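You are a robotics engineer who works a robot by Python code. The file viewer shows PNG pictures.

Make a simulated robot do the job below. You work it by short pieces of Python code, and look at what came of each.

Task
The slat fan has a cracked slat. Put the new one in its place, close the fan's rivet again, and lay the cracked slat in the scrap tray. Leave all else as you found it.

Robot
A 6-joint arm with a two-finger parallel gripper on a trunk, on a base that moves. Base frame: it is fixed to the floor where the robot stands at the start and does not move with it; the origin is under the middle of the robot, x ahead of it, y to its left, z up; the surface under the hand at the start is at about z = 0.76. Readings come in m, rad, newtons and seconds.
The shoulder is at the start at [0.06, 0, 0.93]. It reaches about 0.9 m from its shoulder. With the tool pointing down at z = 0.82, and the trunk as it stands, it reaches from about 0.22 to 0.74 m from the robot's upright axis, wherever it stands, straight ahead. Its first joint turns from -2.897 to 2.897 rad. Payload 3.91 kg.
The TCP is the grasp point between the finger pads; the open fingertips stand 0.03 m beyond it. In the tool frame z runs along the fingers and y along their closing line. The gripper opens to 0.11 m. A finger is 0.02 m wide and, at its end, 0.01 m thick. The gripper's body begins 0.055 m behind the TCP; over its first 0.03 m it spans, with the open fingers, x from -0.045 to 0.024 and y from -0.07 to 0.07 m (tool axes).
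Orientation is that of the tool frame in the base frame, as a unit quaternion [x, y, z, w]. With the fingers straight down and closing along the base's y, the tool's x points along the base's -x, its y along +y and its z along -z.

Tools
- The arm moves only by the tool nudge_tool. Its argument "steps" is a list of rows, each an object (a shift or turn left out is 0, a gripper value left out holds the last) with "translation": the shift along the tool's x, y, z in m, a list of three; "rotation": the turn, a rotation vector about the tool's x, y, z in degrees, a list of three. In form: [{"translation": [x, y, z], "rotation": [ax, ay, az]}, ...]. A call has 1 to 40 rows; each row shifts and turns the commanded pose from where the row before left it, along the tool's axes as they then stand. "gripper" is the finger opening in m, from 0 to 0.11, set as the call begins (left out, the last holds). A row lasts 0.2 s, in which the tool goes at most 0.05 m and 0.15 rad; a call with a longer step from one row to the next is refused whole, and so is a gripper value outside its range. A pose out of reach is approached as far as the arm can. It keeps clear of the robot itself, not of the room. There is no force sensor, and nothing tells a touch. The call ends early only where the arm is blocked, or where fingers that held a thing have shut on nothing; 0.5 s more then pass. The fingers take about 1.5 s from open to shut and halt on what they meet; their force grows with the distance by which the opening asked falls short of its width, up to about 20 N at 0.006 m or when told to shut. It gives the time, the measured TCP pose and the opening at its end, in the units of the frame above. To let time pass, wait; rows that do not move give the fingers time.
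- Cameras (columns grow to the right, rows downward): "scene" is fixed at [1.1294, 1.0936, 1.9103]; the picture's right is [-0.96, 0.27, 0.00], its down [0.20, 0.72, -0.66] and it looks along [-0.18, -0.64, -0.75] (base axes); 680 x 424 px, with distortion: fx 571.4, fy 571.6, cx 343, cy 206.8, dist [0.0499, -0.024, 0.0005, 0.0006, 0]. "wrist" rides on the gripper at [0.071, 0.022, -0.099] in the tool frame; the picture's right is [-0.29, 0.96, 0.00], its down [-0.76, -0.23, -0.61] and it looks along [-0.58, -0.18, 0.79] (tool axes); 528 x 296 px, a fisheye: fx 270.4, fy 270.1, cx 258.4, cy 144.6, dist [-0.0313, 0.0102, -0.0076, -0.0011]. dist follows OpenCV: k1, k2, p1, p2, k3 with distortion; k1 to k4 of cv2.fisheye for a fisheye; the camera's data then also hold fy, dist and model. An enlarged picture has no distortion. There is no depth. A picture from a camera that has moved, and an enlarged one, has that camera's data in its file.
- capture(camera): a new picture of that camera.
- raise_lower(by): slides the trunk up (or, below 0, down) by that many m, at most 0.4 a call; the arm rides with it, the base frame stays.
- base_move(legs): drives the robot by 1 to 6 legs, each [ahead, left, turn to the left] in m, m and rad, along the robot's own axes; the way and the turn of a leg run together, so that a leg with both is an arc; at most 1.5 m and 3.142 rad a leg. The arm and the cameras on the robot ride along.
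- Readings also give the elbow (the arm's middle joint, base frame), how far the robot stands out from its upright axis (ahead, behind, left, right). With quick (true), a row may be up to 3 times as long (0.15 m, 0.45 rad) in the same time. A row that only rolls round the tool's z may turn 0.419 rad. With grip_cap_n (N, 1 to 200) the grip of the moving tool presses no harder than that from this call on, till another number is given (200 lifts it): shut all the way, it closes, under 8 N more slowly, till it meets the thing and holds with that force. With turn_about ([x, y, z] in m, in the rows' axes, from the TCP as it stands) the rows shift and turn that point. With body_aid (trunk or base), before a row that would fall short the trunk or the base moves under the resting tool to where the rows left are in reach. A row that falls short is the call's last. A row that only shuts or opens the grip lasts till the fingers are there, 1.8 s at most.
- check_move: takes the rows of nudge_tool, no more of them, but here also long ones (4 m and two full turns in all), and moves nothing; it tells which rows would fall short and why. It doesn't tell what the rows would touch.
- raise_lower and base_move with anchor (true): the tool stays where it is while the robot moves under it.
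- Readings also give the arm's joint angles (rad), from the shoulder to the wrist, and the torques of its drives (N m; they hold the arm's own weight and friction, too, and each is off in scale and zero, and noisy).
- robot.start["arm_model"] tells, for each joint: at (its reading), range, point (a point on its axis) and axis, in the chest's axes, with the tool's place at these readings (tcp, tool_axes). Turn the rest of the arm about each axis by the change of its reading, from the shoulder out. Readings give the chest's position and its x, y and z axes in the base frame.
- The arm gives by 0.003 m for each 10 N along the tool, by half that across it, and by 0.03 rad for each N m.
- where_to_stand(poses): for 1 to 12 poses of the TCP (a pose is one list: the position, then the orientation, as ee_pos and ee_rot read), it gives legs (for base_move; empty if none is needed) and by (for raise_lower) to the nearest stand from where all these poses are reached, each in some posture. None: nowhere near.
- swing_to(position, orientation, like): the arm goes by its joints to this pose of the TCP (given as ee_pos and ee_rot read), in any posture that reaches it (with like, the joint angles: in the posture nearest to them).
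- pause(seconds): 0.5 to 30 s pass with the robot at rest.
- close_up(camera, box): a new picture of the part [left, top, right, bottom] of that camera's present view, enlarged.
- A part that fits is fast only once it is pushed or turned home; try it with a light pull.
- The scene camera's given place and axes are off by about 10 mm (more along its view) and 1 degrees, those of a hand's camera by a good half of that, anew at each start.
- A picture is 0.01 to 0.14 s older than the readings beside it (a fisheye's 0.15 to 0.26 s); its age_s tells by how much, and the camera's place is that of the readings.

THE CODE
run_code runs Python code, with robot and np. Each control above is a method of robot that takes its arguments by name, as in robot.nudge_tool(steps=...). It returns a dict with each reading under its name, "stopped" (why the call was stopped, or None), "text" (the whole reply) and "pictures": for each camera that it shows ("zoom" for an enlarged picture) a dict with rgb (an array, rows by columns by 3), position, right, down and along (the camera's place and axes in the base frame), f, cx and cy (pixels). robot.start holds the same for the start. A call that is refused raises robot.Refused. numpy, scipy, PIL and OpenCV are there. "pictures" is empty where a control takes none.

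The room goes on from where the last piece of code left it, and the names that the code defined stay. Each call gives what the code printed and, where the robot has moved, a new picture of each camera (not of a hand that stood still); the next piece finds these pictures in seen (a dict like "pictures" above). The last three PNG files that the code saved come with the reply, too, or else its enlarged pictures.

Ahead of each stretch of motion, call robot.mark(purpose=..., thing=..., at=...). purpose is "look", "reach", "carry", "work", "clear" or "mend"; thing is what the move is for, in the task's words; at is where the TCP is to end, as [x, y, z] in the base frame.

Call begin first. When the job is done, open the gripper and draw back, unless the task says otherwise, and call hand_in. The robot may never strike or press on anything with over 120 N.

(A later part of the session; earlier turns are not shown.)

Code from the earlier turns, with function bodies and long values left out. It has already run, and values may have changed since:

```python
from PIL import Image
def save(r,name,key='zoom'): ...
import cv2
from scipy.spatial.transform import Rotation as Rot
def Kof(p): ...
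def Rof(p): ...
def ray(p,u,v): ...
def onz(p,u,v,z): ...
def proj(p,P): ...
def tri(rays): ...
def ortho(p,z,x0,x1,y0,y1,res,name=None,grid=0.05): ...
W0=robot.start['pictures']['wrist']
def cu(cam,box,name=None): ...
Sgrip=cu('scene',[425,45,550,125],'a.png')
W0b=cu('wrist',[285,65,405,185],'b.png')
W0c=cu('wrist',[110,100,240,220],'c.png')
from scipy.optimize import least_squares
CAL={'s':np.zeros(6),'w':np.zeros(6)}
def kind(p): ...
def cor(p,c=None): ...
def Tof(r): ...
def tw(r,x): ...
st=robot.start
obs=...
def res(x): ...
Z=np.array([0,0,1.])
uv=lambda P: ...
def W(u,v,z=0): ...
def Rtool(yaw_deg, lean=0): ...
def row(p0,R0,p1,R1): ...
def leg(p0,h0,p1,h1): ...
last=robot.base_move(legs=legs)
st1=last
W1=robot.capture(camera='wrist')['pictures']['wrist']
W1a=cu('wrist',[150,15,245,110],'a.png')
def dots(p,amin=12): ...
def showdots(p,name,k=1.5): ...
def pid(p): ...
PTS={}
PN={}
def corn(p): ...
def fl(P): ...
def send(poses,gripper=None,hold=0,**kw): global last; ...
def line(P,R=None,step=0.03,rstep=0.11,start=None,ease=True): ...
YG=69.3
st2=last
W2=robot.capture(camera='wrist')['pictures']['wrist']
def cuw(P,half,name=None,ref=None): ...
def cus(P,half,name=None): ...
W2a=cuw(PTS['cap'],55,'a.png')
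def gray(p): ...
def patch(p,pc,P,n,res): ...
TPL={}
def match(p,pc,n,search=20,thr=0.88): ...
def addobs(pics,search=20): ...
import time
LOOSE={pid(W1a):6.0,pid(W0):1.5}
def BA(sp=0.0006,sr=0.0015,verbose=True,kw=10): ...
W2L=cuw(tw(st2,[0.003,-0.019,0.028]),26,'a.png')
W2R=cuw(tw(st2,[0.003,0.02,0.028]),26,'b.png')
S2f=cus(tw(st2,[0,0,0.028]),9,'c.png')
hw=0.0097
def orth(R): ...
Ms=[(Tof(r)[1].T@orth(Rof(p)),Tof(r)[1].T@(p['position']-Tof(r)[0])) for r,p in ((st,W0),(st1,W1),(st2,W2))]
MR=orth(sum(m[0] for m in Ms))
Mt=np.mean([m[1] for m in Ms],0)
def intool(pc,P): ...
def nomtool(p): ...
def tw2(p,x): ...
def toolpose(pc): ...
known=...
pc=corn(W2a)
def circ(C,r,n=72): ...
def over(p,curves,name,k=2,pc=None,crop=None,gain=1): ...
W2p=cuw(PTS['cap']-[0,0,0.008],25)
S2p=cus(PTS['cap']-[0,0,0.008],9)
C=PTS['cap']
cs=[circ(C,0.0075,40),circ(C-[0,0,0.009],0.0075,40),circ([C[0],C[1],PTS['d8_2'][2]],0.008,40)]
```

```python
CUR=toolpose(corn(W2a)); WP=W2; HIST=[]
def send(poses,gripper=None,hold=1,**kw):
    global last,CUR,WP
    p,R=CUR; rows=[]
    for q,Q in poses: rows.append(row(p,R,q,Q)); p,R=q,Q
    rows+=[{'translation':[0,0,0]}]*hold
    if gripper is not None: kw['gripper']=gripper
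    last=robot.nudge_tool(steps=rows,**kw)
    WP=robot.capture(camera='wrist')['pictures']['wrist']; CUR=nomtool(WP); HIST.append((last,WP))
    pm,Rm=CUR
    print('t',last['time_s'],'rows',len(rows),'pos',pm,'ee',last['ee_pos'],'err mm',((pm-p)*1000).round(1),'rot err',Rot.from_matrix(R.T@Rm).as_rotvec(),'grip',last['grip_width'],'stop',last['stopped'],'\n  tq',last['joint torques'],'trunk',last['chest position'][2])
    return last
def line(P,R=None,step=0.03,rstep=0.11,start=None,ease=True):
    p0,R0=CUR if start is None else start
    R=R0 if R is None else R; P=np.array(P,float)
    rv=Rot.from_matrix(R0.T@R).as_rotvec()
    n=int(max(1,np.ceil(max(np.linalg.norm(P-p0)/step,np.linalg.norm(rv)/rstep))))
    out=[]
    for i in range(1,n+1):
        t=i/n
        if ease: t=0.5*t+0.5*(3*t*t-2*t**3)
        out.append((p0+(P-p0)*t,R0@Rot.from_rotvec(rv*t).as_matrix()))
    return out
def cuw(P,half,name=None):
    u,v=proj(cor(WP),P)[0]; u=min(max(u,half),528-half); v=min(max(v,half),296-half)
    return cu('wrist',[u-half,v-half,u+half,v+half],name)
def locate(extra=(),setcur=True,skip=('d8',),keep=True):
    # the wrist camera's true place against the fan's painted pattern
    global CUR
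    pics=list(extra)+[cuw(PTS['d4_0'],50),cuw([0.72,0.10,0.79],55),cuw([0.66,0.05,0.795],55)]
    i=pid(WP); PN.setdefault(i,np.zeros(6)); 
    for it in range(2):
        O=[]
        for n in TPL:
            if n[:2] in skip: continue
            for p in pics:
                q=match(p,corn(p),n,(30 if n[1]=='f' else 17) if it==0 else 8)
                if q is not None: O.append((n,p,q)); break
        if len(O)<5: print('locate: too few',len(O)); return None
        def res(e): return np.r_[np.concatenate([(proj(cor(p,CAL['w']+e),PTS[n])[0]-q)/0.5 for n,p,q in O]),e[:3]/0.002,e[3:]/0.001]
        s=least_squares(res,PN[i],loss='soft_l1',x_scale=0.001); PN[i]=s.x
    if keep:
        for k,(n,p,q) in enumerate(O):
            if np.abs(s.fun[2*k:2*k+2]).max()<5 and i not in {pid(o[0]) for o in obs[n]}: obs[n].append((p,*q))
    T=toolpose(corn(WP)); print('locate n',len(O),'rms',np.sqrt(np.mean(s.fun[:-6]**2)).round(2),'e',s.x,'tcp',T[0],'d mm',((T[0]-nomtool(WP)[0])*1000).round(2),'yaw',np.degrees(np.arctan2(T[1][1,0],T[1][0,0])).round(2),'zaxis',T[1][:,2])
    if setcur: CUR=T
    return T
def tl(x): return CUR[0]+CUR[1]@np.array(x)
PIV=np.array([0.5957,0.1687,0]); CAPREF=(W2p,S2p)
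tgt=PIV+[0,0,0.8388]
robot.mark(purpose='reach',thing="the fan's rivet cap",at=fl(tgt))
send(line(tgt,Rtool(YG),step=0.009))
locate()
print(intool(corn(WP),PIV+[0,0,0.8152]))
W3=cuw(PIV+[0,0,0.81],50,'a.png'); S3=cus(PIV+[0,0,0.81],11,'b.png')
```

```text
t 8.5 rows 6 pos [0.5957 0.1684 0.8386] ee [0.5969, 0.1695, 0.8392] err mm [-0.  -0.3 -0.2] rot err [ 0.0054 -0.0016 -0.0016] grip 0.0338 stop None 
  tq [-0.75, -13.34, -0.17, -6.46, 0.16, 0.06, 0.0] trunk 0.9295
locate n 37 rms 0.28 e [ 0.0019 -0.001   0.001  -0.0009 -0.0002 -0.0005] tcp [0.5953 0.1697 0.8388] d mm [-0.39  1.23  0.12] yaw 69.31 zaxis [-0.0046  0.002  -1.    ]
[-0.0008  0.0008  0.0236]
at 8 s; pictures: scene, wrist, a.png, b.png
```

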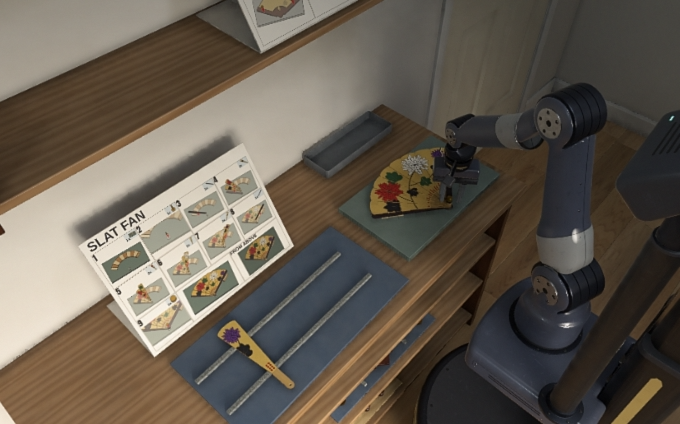

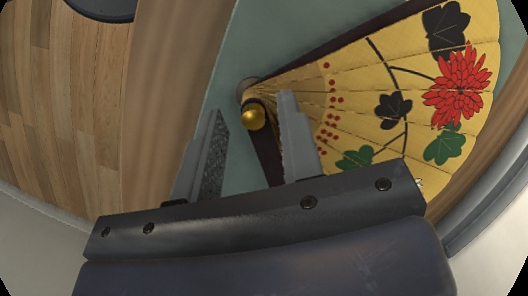

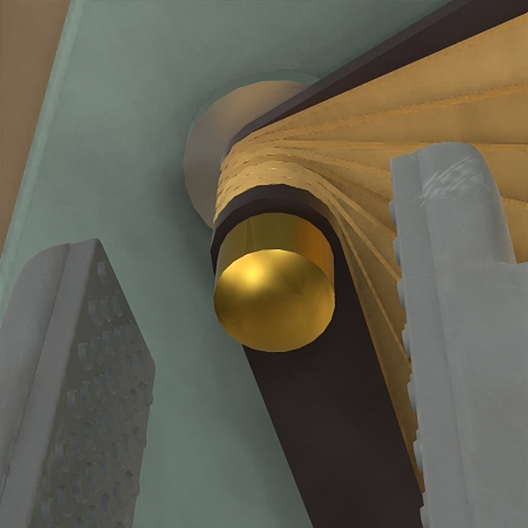

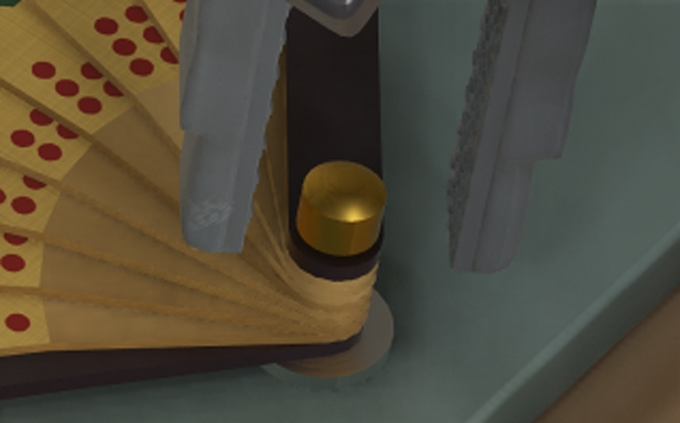

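```python
S3f=cus(tl([0,0,0.028]),9); W3L=cuw(tl([0.003,-0.019,0.028]),26); W3R=cuw(tl([0.003,0.02,0.028]),26); WP3=WP
send([(tl([-0.0005,0.0007,0.0]),CUR[1])],gripper=0.0,hold=2)
locate()
print(intool(corn(WP),PIV+[0,0,0.8152]))
W4=cuw(PIV+[0,0,0.81],30,'a.png'); S4=cus(PIV+[0,0,0.81],11,'b.png'); CAPGRIP=(CUR,WP,W4,S4,last)
```

```text
t 9.6 rows 3 pos [0.5961 0.1674 0.84  ] ee [0.5947, 0.1694, 0.839] err mm [ 0.4 -1.6  1.2] rot err [ 0.0029 -0.0018 -0.003 ] grip 0.0131 stop None 
  tq [-1.46, -12.5, -0.31, -6.67, 0.41, -0.33, -0.01] trunk 0.9294
locate n 40 rms 0.32 e [ 0.0024 -0.0008  0.0032 -0.0011 -0.0019  0.0006] tcp [0.5961 0.1692 0.8382] d mm [-0.09  1.83 -1.8 ] yaw 69.3 zaxis [-0.0054  0.0024 -1.    ]
[-0.0006 -0.      0.023 ]
at 10 s; pictures: scene, wrist, a.png, b.png
```

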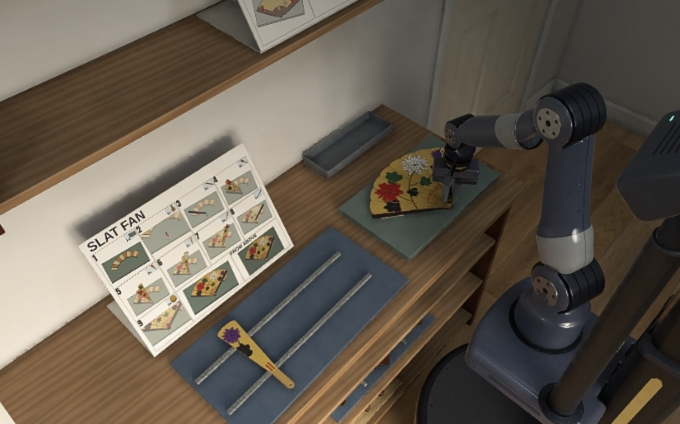

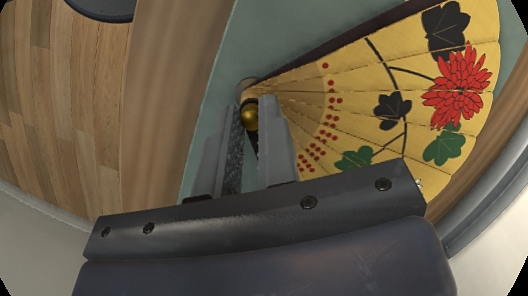

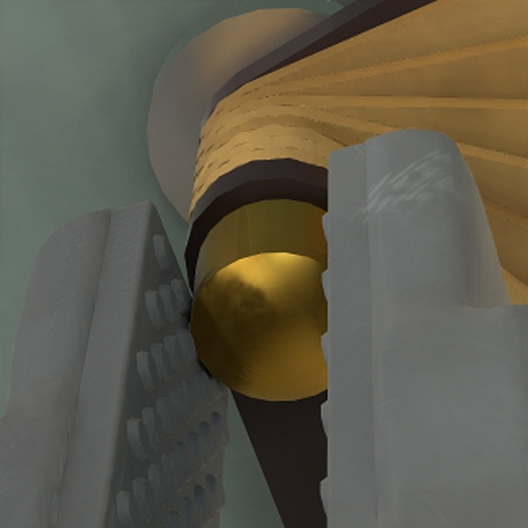

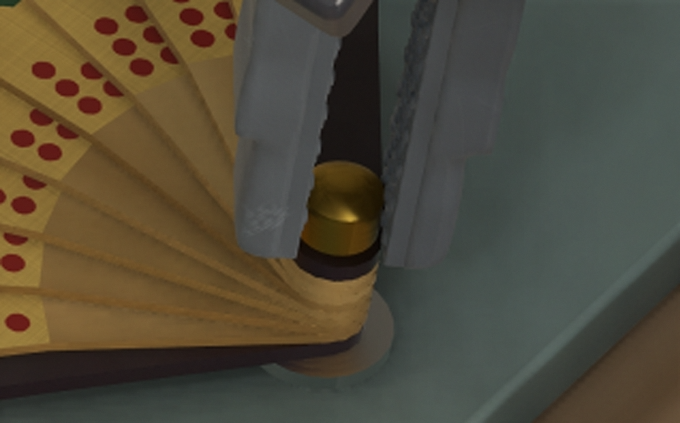

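```python
tgt=CUR[0]+[0,0,0.012]
robot.mark(purpose='work',thing="the fan's rivet cap",at=fl(tgt))
send(line(tgt,step=0.0015,ease=False))
locate(keep=False)
W5=cuw(PIV+[0,0,0.812],30,'a.png'); S5=cus(PIV+[0,0,0.81],11,'b.png')
```

```text
t 11.7 rows 10 pos [0.5956 0.1676 0.8505] ee [0.5973, 0.1679, 0.8505] err mm [-0.4 -1.6  0.3] rot err [ 0.0004 -0.0014 -0.0016] grip 0.0131 stop None 
  tq [-0.19, -12.51, -0.13, -7.14, 0.14, 0.04, 0.0] trunk 0.9294
locate n 41 rms 0.3 e [ 0.002  -0.0011  0.0016 -0.0002 -0.0022  0.0008] tcp [0.5962 0.169  0.8484] d mm [ 0.58  1.42 -2.15] yaw 69.29 zaxis [-0.0051  0.0028 -1.    ]
at 12 s; pictures: scene, wrist, a.png, b.png
```

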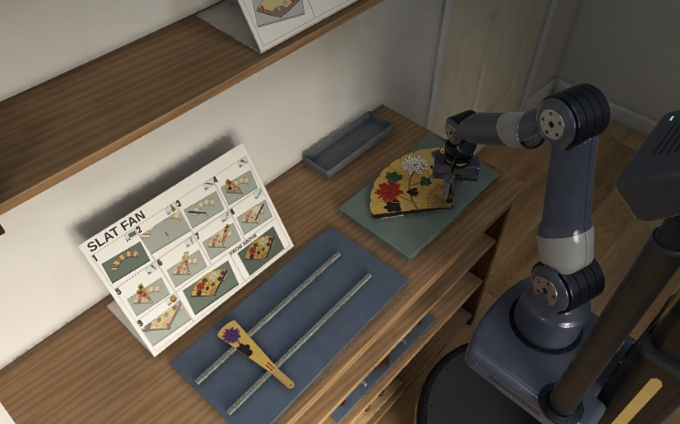

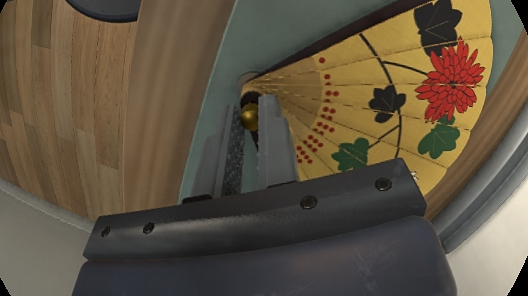

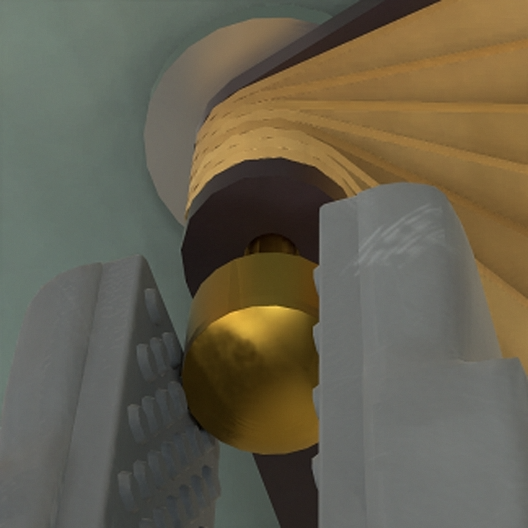

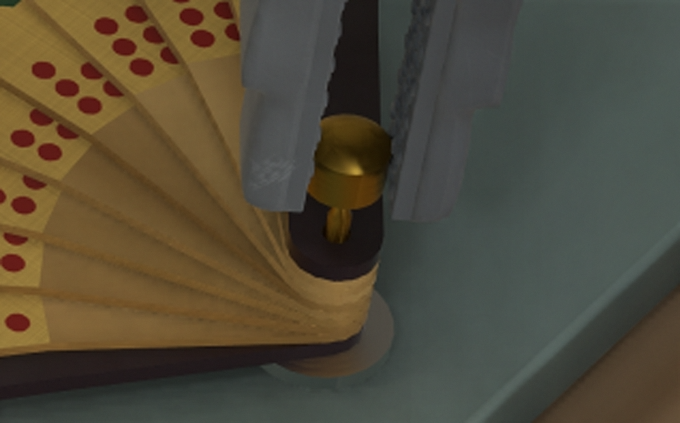

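```python
def arc(P,R=None,up=0.03,down=0.03,top=None,step=0.03,rstep=0.10,start=None,slow=0.004):
    # a flowing path: straight up, over, straight down
    p0,R0=CUR if start is None else start; R=R0 if R is None else R; P=np.array(P,float)
    a=p0+Z*up; b=P+Z*down
    if top is not None: a[2]=b[2]=top
    C=np.array([p0,a,a,a,b,b,b,P]); t=np.linspace(0,1,2001)
    from scipy.special import comb
    B=np.array([comb(7,i)*t**i*(1-t)**(7-i) for i in range(8)]).T; X=B@C; w=B[:,4:].sum(1)
    rv=Rot.from_matrix(R0.T@R).as_rotvec()
    ds=np.linalg.norm(np.diff(X,axis=0),axis=1); s=np.r_[0,np.cumsum(ds)]; e=np.minimum(s,s[-1]-s)[1:]
    v=np.minimum(step,slow+0.6*e)
    tau=np.r_[0,np.cumsum(np.maximum(ds/v,np.diff(w)*np.linalg.norm(rv)/rstep))]; n=int(np.ceil(tau[-1]))
    out=[]
    for k in range(1,n+1):
        i=min(int(np.searchsorted(tau,tau[-1]*k/n)),2000) if k<n else 2000
        out.append((X[i],R0@Rot.from_rotvec(rv*w[i]).as_matrix()))
    return out
print([PTS[n] for n in ('matc','matc2','matc3')])
CAPSPOT=W(0.475,-0.188,0.8105)
robot.mark(purpose='carry',thing="the fan's rivet cap",at=fl(CAPSPOT))
path=arc(CAPSPOT,top=0.875,step=0.025); print(np.array([p for p,_ in path]))
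send(path)
W6=cuw(tl([0,0,0.028]),30,'a.png'); S6=cus(tl([0,0,0.028]),11,'b.png'); S6p=cus(PIV+[0,0,0.808],9,'c.png'); W6p=cuw(PIV+[0,0,0.808],25)
locate(extra=[cuw([0.62,0.04,0.8],55)])
```

```text
[array([ 0.5373, -0.1185,  0.7783]), array([0.7507, 0.3052, 0.7782]), array([0.407 , 0.0861, 0.7783])]
[[0.5962 0.169  0.8539]
 [0.5958 0.1687 0.8636]
 [0.5849 0.1604 0.8727]
 [0.5653 0.1454 0.8743]
 [0.5456 0.1303 0.8742]
 [0.5261 0.1154 0.8728]
 [0.5075 0.1012 0.8656]
 [0.5018 0.0968 0.8428]
 [0.5016 0.0967 0.8253]
 [0.5016 0.0967 0.8157]
 [0.5016 0.0967 0.8105]]
t 14.6 rows 12 pos [0.5006 0.096  0.813 ] ee [0.5, 0.0967, 0.8131] err mm [-1.1 -0.7  2.5] rot err [ 0.0007  0.0012 -0.0027] grip 0.0131 stop None 
  tq [-0.7, -15.81, 0.05, -6.35, 0.08, 0.08, 0.02] trunk 0.9294
locate n 46 rms 0.72 e [ 0.0005  0.0012  0.0031 -0.0004 -0.0016  0.0008] tcp [0.5008 0.0968 0.8114] d mm [ 0.28  0.83 -1.61] yaw 69.34 zaxis [-0.0028  0.0029 -1.    ]
at 15 s; pictures: scene, wrist, a.png, b.png, c.png
```

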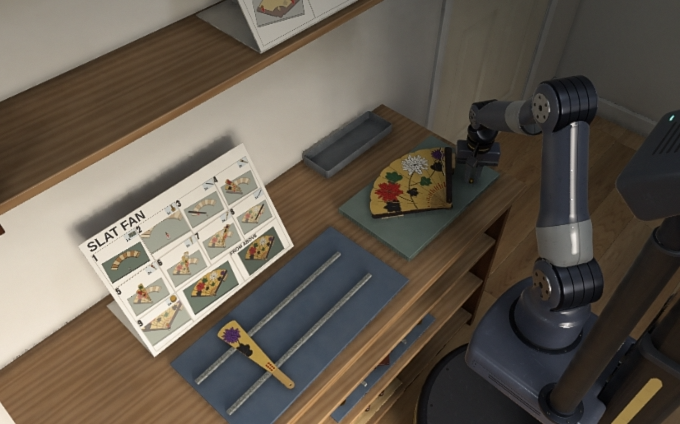

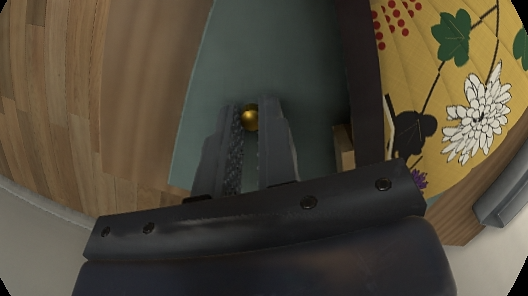

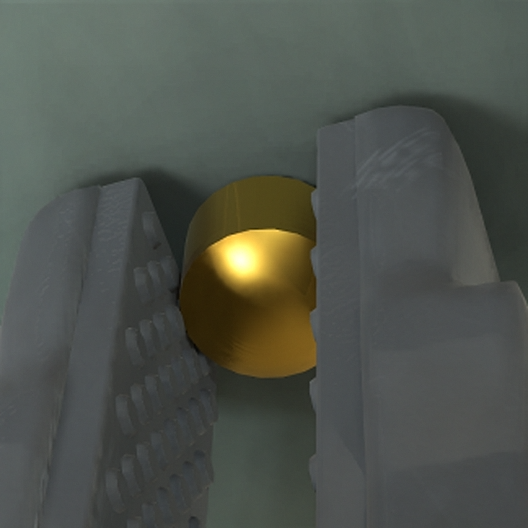

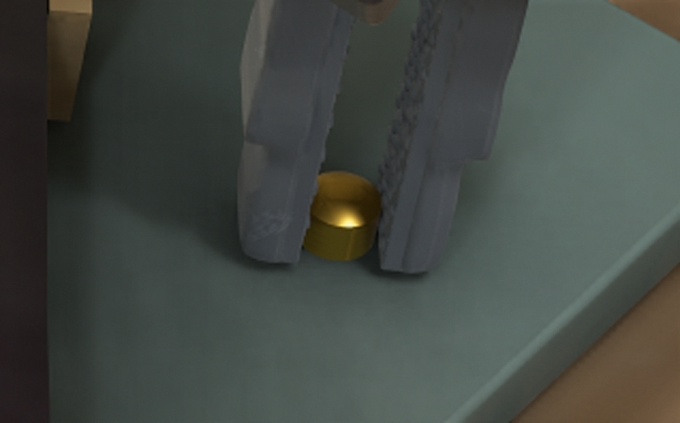

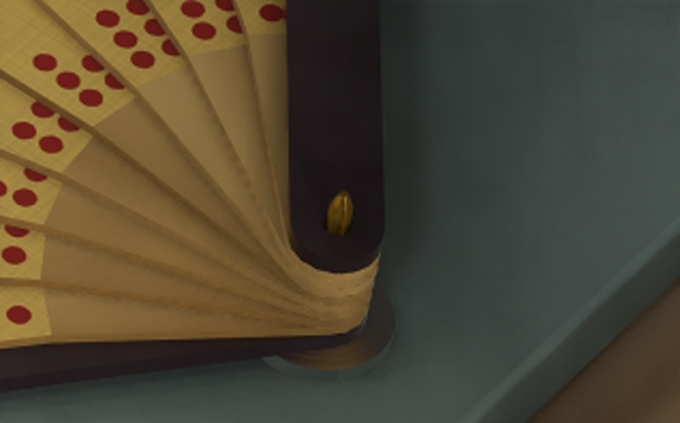

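```python
obs['tipL6']=[(W6,140,177.5),(S6,380,269)]; obs['tipR6']=[(W6,317,128),(S6,298,264.5)]
obs['cap'].append((W3,274.5,300.5))
t=time.time(); BA(sp=0.0009,sr=0.002,kw=2); print(time.time()-t)
CUR=toolpose(corn(WP)); print(CUR[0])
for n in ('tipL6','tipR6'): print(n,PTS[n],intool(corn(WP),PTS[n]))
for n in ('tipL','tipR'): print(n,PTS[n],intool(corn(W2),PTS[n]))
for n in ('cap','d8_2','d7_2','d1_0','matc','matc2','matc3','railA','railB','tabc'): print(n,PTS[n])
print('cap in tool',intool(corn(CAPGRIP[1]),PTS['cap']))
W6g=cuw(PTS['d8_2'],55,'a.png')
Image.fromarray(W6p['rgb']).save('b.png')
```

```text
cost 56.29252297697175 n 776 288 max 4.444152757625375
{'s': array([ 0.0085, -0.0049, -0.0183, -0.0039, -0.0035,  0.0021]), 'w': array([ 0.0003,  0.0009, -0.0064,  0.0042, -0.0002, -0.014 ])}
sd [0.0017 0.0024 0.0021 0.0039 0.0028 0.0049 0.0017 0.0021 0.002  0.0004 0.0003 0.0004]
[ 0.3897 -0.0374  1.0473] [-0.0002  0.0002 -0.0004 -0.0001 -0.0003  0.0007]
[0.6491 0.2448 1.0475] [ 0.0009 -0.0005 -0.0013 -0.0076  0.0007  0.0008]
[0.6436 0.228  0.9746] [-0.001   0.0011 -0.0017  0.0007  0.0009 -0.0004]
[0.6418 0.2282 0.9372] [ 0.0011 -0.0012 -0.0005 -0.0004  0.0007 -0.0006]
[0.5466 0.1554 0.9118] [-0.0012  0.0007  0.0016  0.0002 -0.0009  0.0003]
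[0.6424 0.2271 0.9385] [ 0.0018 -0.0011  0.0016 -0.0005 -0.0009  0.0005]
6.611669301986694
[0.501  0.0961 0.8124]
tipL6 [0.4977 0.1083 0.7835] [ 0.0102 -0.0072  0.0289]
tipR6 [0.5113 0.103  0.7828] [0.0101 0.0074 0.0296]
tipL [0.5853 0.1819 0.8455] [ 0.009 -0.018  0.031]
tipR [0.6186 0.17   0.8462] [0.0096 0.0174 0.0305]
cap [0.5957 0.1681 0.8161]
d8_2 [0.5844 0.1051 0.8028]
d7_2 [0.5987 0.1042 0.8007]
d1_0 [0.6477 0.1601 0.7886]
matc [ 0.5375 -0.1184  0.7793]
matc2 [0.7502 0.3041 0.7792]
matc3 [0.4072 0.0854 0.7792]
railA [0.8593 0.3241 0.7744]
railB [0.9134 0.2425 0.7762]
tabc [0.3408 0.1276 0.7605]
cap in tool [-0.0003 -0.      0.0228]
at 15 s; pictures: a.png, b.png
```

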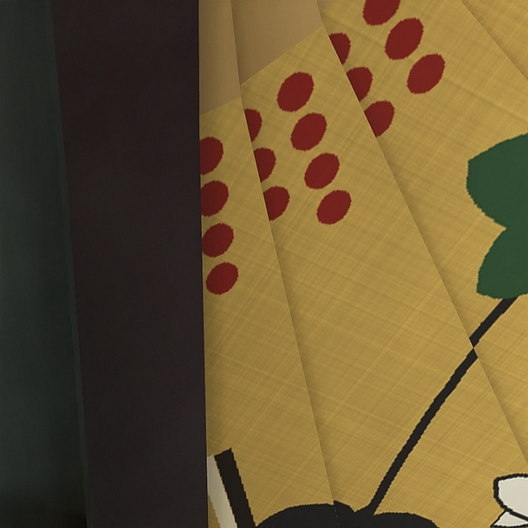

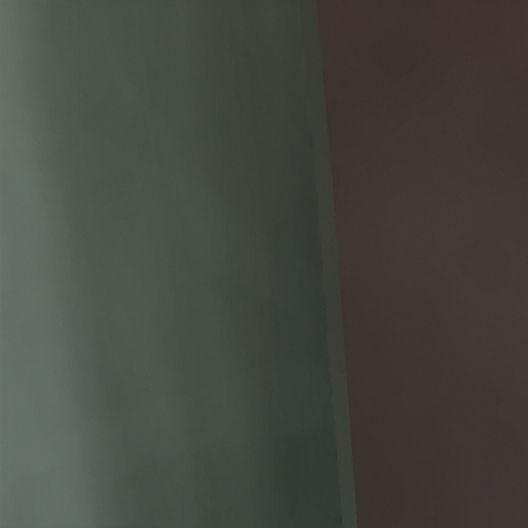

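```python
PIV=np.array([0.5957,0.1680,0])
tgt=CUR[0]-[0,0,0.0028]
robot.mark(purpose='carry',thing="the fan's rivet cap",at=fl(tgt))
send(line(tgt,step=0.0015))
W7=cuw(tl([0,0,0.028]),30,'a.png'); S7=cus(tl([0,0,0.028]),11,'b.png')
locate(extra=[cuw([0.62,0.04,0.8],55)],keep=False)
# guard outline check
def rect(C,yaw,x0,x1,hw_,z,n=40):
    a=np.radians(yaw); ex=np.array([np.cos(a),np.sin(a),0]); ey=np.array([-ex[1],ex[0],0]); C=np.array([C[0],C[1],z])
    return np.array([C+ex*t+ey*s*hw_ for t in np.linspace(x0,x1,n) for s in (-1,1)])
Sg=cus([0.558,0.07,0.805],38)
over(Sg,[rect(PIV,69.3,-0.21,0,0.008,0.8058)],'c.png',gain=1.5);
```

```text
t 15.3 rows 3 pos [0.5014 0.0969 0.8103] ee [0.5018, 0.0976, 0.812] err mm [0.4 0.8 0.7] rot err [-0.0001  0.0011  0.0003] grip 0.0131 stop None 
  tq [0.59, -14.54, -0.38, -5.42, -0.1, -0.31, -0.01] trunk 0.9295
locate n 46 rms 0.22 e [-0.0015  0.0007  0.0002  0.0002  0.0008 -0.0011] tcp [0.5015 0.0966 0.8118] d mm [ 0.09 -0.32  1.47] yaw 69.39 zaxis [-0.0048  0.0016 -1.    ]
at 15 s; pictures: scene, wrist, a.png, b.png, c.png
```

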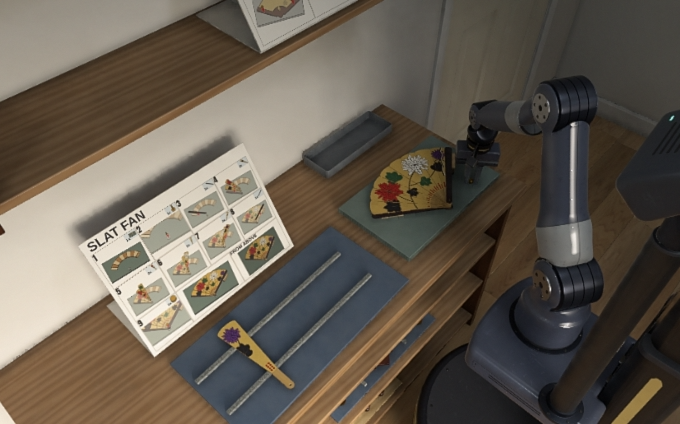

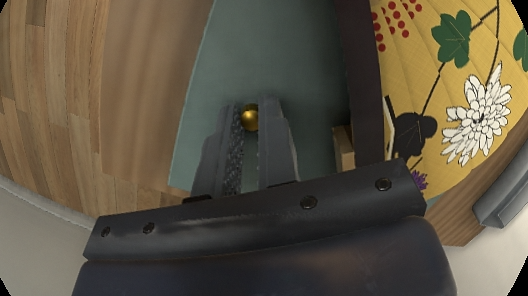

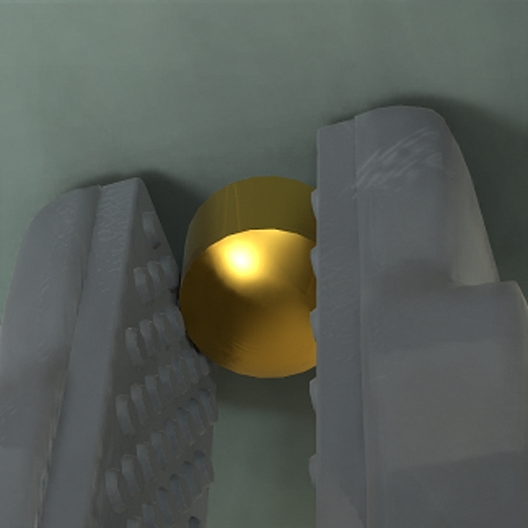

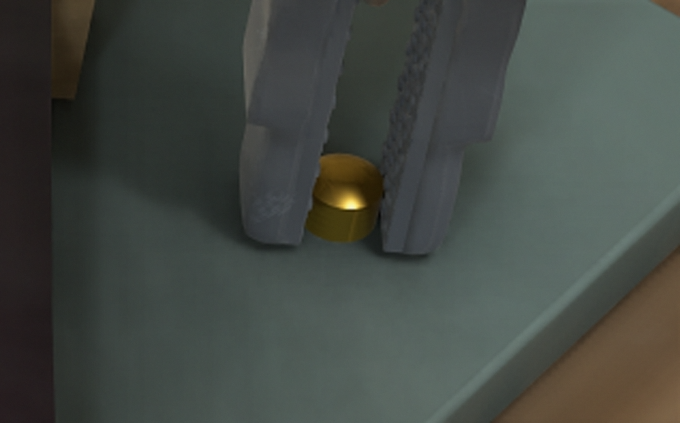

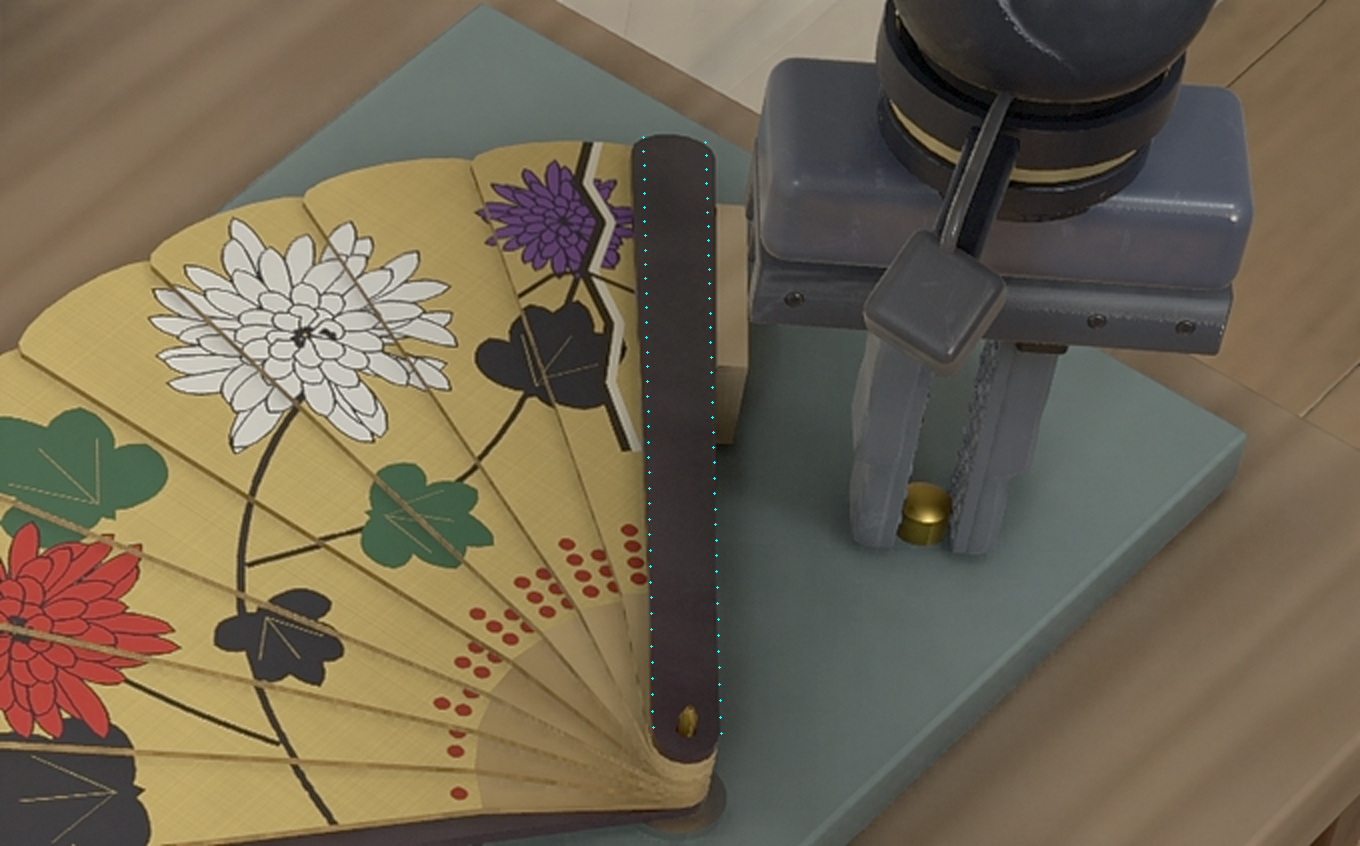

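```python
CAPDOWN=CUR; Pc=tl([0,0,0.028]); S7=cus(Pc,11,'c.png')
robot.mark(purpose='clear',thing="the fan's rivet cap",at=fl(CUR[0]))
send([],gripper=0.028,hold=1)
W8=cuw(Pc,36,'a.png'); S8=cus(Pc,11,'b.png')
locate(extra=[cuw([0.62,0.04,0.8],55)],keep=False)
```

```text
t 15.9 rows 1 pos [0.5015 0.0956 0.8103] ee [0.5026, 0.0967, 0.8113] err mm [ 0.1 -1.  -1.5] rot err [-0.0002  0.0014 -0.    ] grip 0.0278 stop None 
  tq [-0.97, -15.5, -0.17, -6.67, 0.06, -0.08, 0.03] trunk 0.9294
locate n 46 rms 0.19 e [ 0.0006  0.0013  0.0006 -0.0005 -0.     -0.0003] tcp [0.5014 0.096  0.8105] d mm [-0.11  0.43  0.18] yaw 69.41 zaxis [-0.0026  0.0025 -1.    ]
at 16 s; pictures: scene, wrist, c.png, a.png, b.png
```

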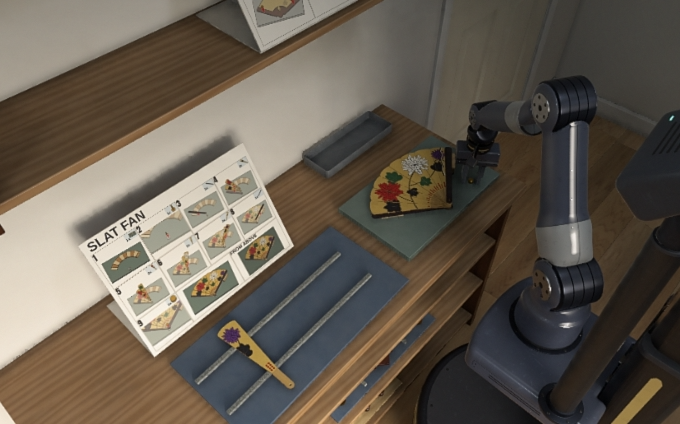

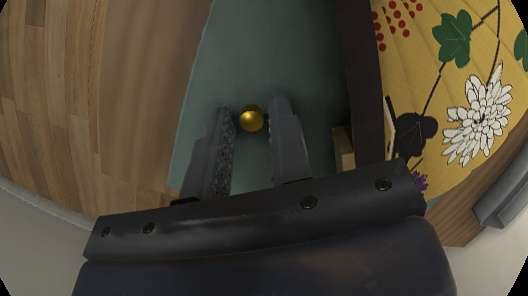

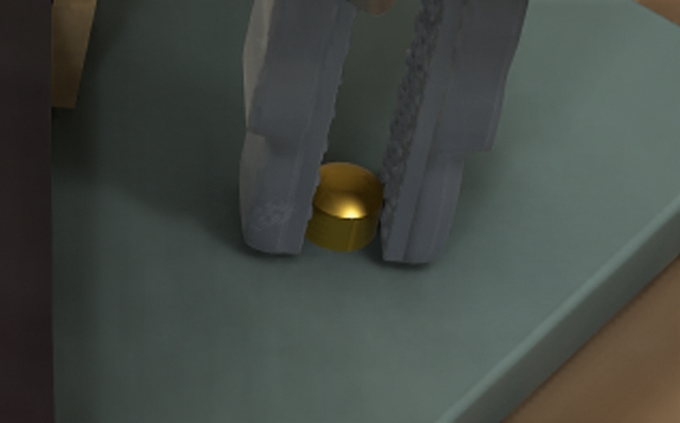

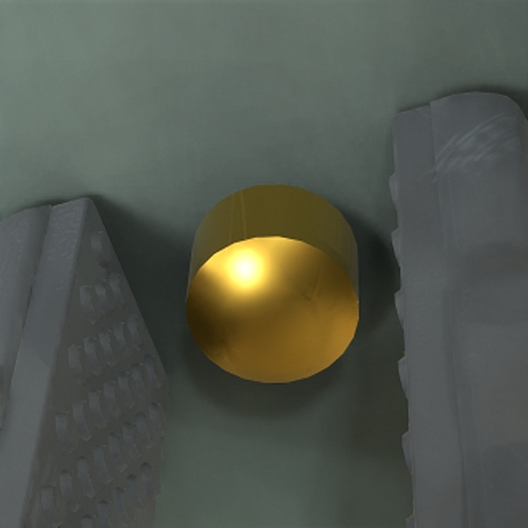

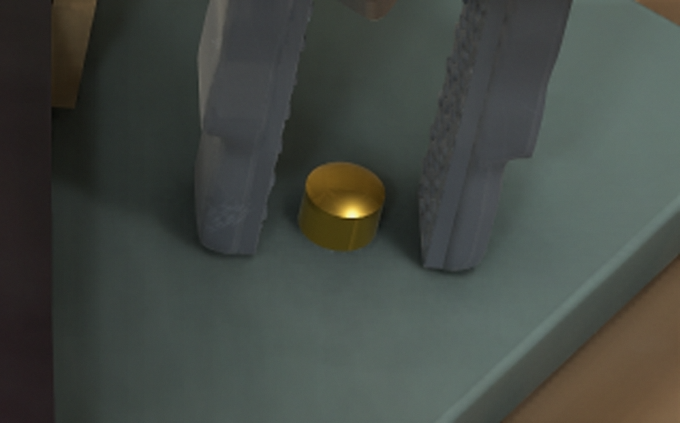

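```python
CAPREST=(CUR,WP,W8,S8)
def ex(y): return np.array([np.cos(np.radians(y)),np.sin(np.radians(y)),0])
YG=69.2
tgt=PIV-0.048*ex(YG)+Z*0.841
robot.mark(purpose='reach',thing="the fan's top guard",at=fl(tgt))
send(arc(tgt,Rtool(YG),top=0.865,step=0.025))
locate(extra=[cuw(PTS['d6_0'],45)])
W9=cuw(PIV+Z*0.806,25); W9b=cuw(tl([0.02,0,0.035]),70); S9=cus(tl([0.02,0,0.035]),14,'c.png')
zg=0.8058
over(W9,[circ(PIV+Z*zg,0.0025,24),circ(PIV+Z*zg,0.008,48),[PIV+Z*0.814]],'a.png',gain=1.8)
over(W9b,[rect(PIV,YG,-0.1,0,0.0083,zg)],'b.png',gain=1.5);
```

```text
t 18.6 rows 11 pos [0.5786 0.1247 0.8401] ee [0.5794, 0.1249, 0.8411] err mm [-0.1  1.6 -0.9] rot err [-0.0006 -0.0028  0.0056] grip 0.0278 stop None 
  tq [-1.14, -14.75, -0.1, -7.01, 0.1, 0.07, 0.05] trunk 0.9294
locate n 43 rms 0.29 e [ 0.0015 -0.0012 -0.0009  0.0003  0.0013  0.0003] tcp [0.578  0.1238 0.8406] d mm [-0.56 -0.89  0.46] yaw 68.87 zaxis [-0.0008 -0.0008 -1.    ]
at 19 s; pictures: scene, wrist, c.png, a.png, b.png
```

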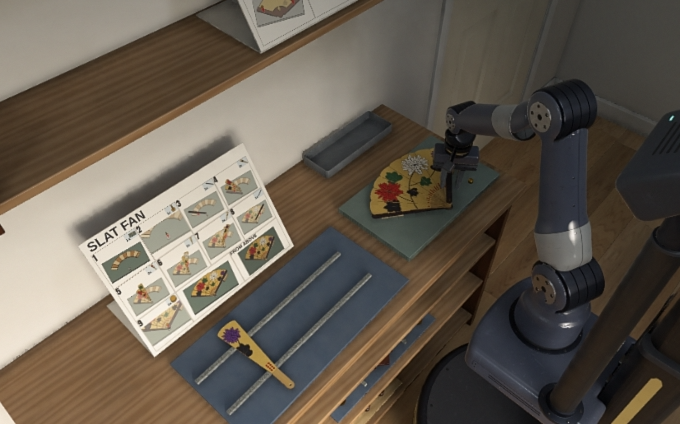

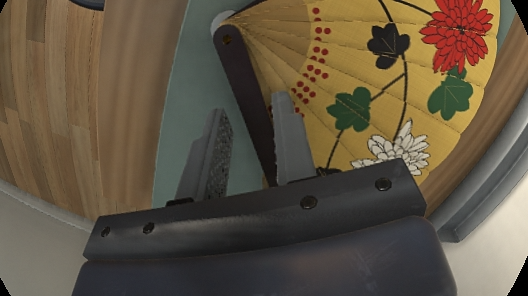

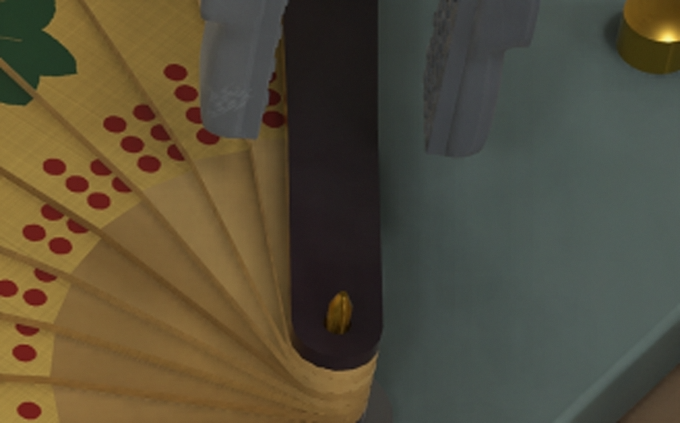

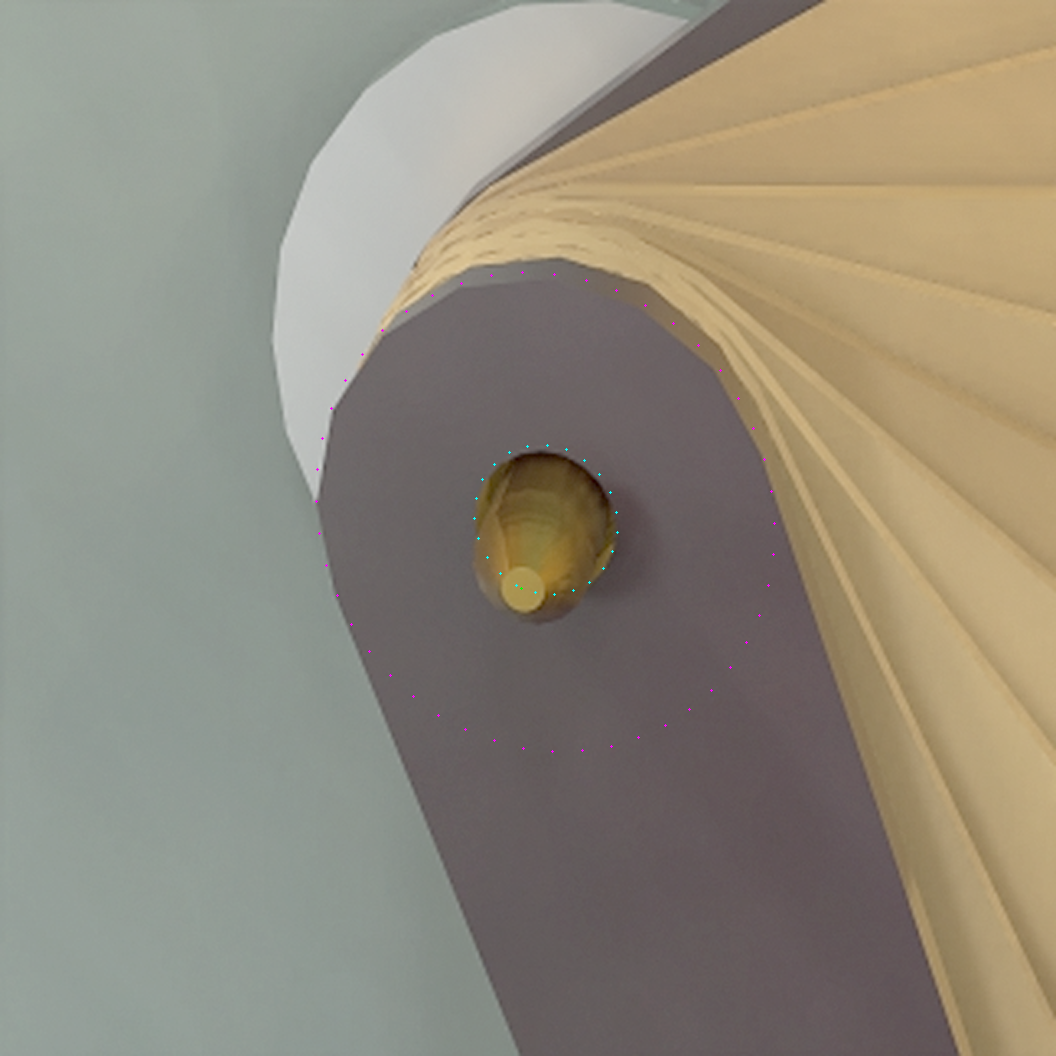

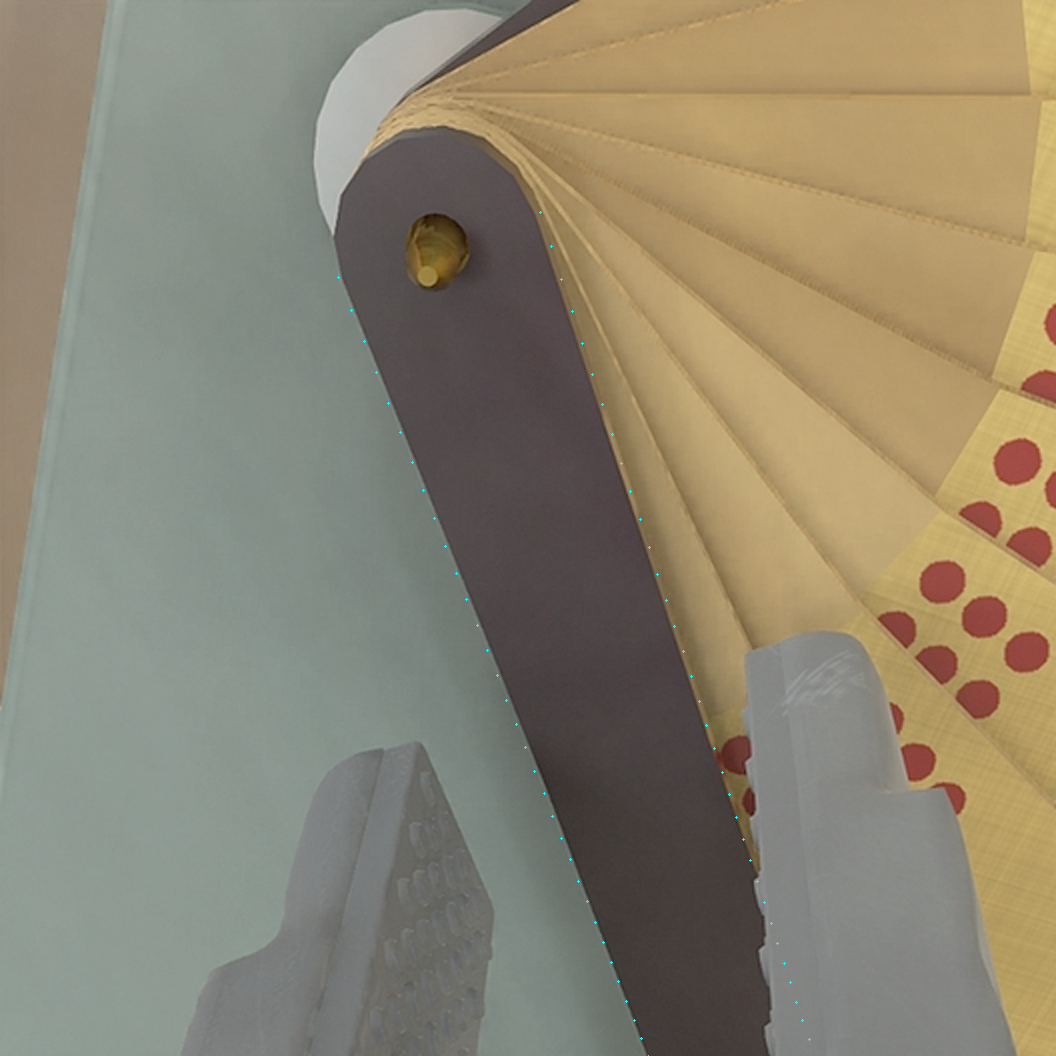

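```python
tgt=PIV-0.048*ex(YG)+Z*0.8334
robot.mark(purpose='reach',thing="the fan's top guard",at=fl(tgt))
send(line(tgt,Rtool(YG),step=0.0025),gripper=0.022)
locate(extra=[cuw(PTS['d6_0'],45)])
print(intool(corn(WP),PIV+Z*zg),intool(corn(WP),PIV-0.048*ex(YG)+Z*zg))
W10=cuw(tl([0.0,0,0.03]),36,'a.png'); S10=cus(tl([0.0,0,0.03]),9,'b.png')
```

```text
t 19.5 rows 4 pos [0.5805 0.1219 0.8345] ee [0.5808, 0.123, 0.8337] err mm [ 1.8 -1.2  1.1] rot err [ 0.002  -0.0018 -0.0037] grip 0.0222 stop None 
  tq [-1.22, -14.12, -0.28, -6.91, 0.11, 0.09, 0.02] trunk 0.9294
locate n 42 rms 0.34 e [ 0.0007 -0.0005  0.0009 -0.0015  0.     -0.0004] tcp [0.5794 0.1231 0.8347] d mm [-1.07  1.19  0.25] yaw 69.36 zaxis [-0.0019 -0.0005 -1.    ]
[ 0.0478 -0.0006  0.0289] [-0.0002 -0.0007  0.0289]
at 20 s; pictures: scene, wrist, a.png, b.png
```

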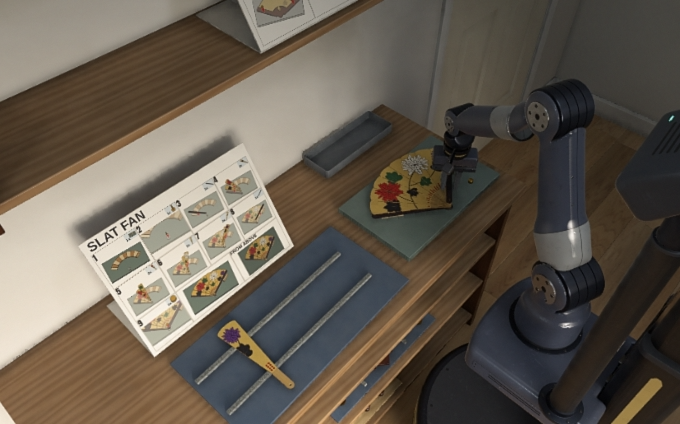

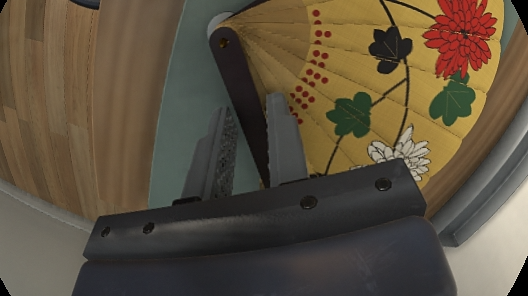

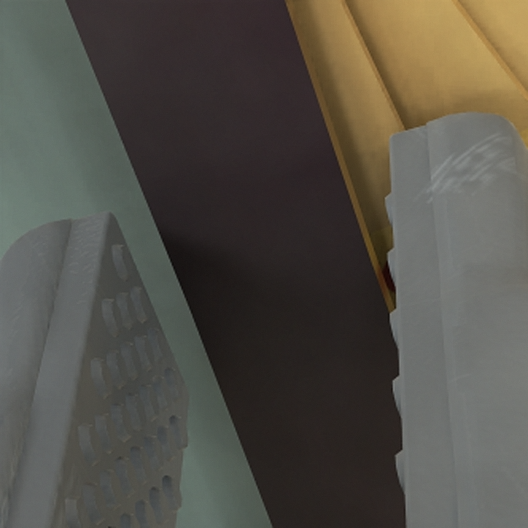

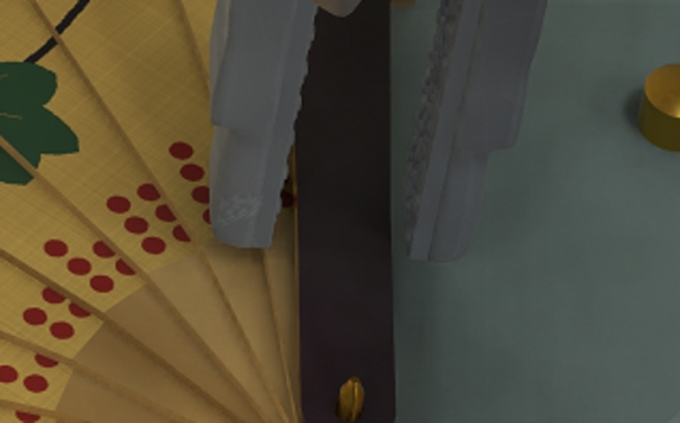

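```python
send([(tl([0,-0.0006,0.0014]),CUR[1])])
locate(extra=[cuw(PTS['d6_0'],45)],keep=False)
print(intool(corn(WP),PIV+Z*zg),intool(corn(WP),PIV-0.048*ex(YG)+Z*zg))
W10=cuw(tl([0.0,0,0.03]),36,'a.png'); S10=cus(tl([0.0,0,0.03]),9,'b.png')
```

```text
t 20.0 rows 2 pos [0.579  0.1231 0.8329] ee [0.58, 0.1228, 0.8322] err mm [ 0.1 -0.2 -0.5] rot err [ 0.     -0.0003  0.0005] grip 0.0222 stop None 
  tq [-0.62, -14.49, -0.31, -6.64, 0.09, -0.1, 0.01] trunk 0.9294
locate n 40 rms 0.32 e [ 0.0002  0.0009 -0.0003  0.0007  0.0007 -0.0007] tcp [0.5795 0.1225 0.8339] d mm [ 0.58 -0.59  1.02] yaw 69.37 zaxis [-0.0016 -0.0009 -1.    ]
[ 0.0483 -0.0009  0.028 ] [ 0.0003 -0.001   0.0281]
at 20 s; pictures: scene, wrist, a.png, b.png
```

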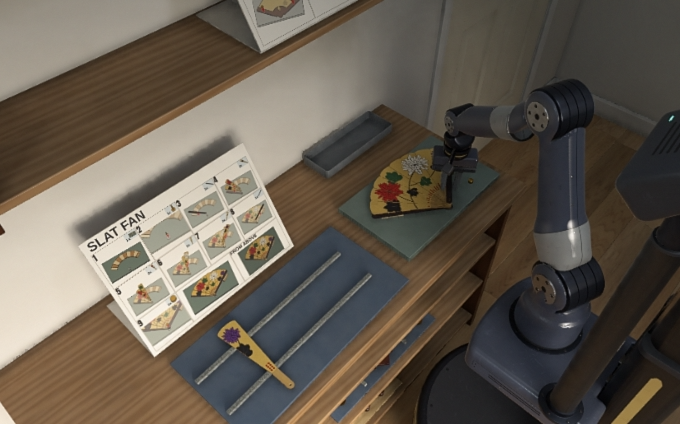

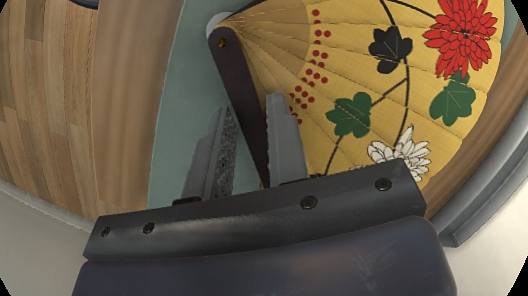

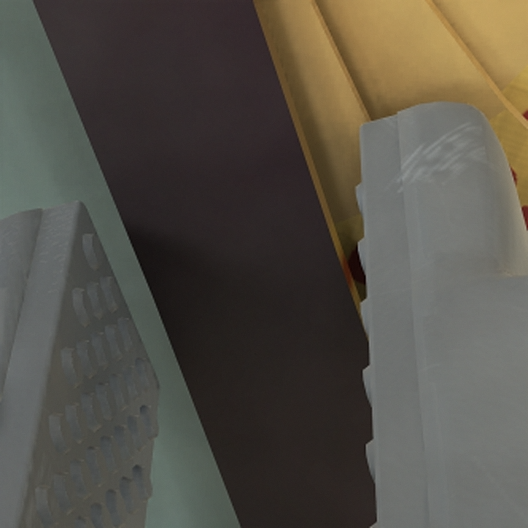

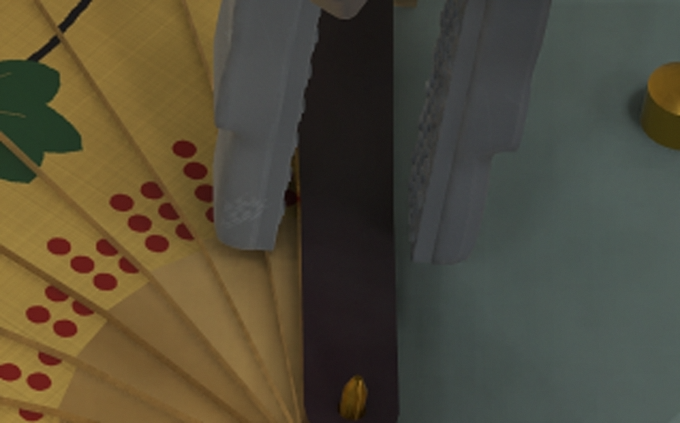

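```python
send([(tl([0,-0.0006,-0.0006]),CUR[1])],gripper=0.0,hold=2)
locate(extra=[cuw(PTS['d6_0'],45)],keep=False)
print(intool(corn(WP),PIV+Z*zg),intool(corn(WP),PIV-0.048*ex(YG)+Z*zg))
HB=[196,14,256,74]
W11=cuw(tl([0.0,0,0.03]),36,'a.png'); S11=cus(tl([0.0,0,0.03]),9,'b.png'); W11h=cu('wrist',HB,'c.png'); GUARDGRIP=(CUR,WP,W11h,W11)
```

```text
t 21.0 rows 3 pos [0.5783 0.1237 0.8336] ee [0.5798, 0.1229, 0.8337] err mm [-0.6  1.  -0.8] rot err [-0.0001 -0.     -0.0012] grip 0.0157 stop None 
  tq [-0.85, -14.45, -0.02, -6.23, 0.16, 0.28, 0.02] trunk 0.9294
locate n 46 rms 0.54 e [-0.0011  0.001   0.0025  0.0002 -0.0002  0.0007] tcp [0.5784 0.1231 0.833 ] d mm [ 0.06 -0.53 -0.62] yaw 69.36 zaxis [-0.0003 -0.0032 -1.    ]
[0.0482 0.0004 0.0271] [0.0002 0.0002 0.0272]
at 21 s; pictures: scene, wrist, a.png, b.png, c.png
```

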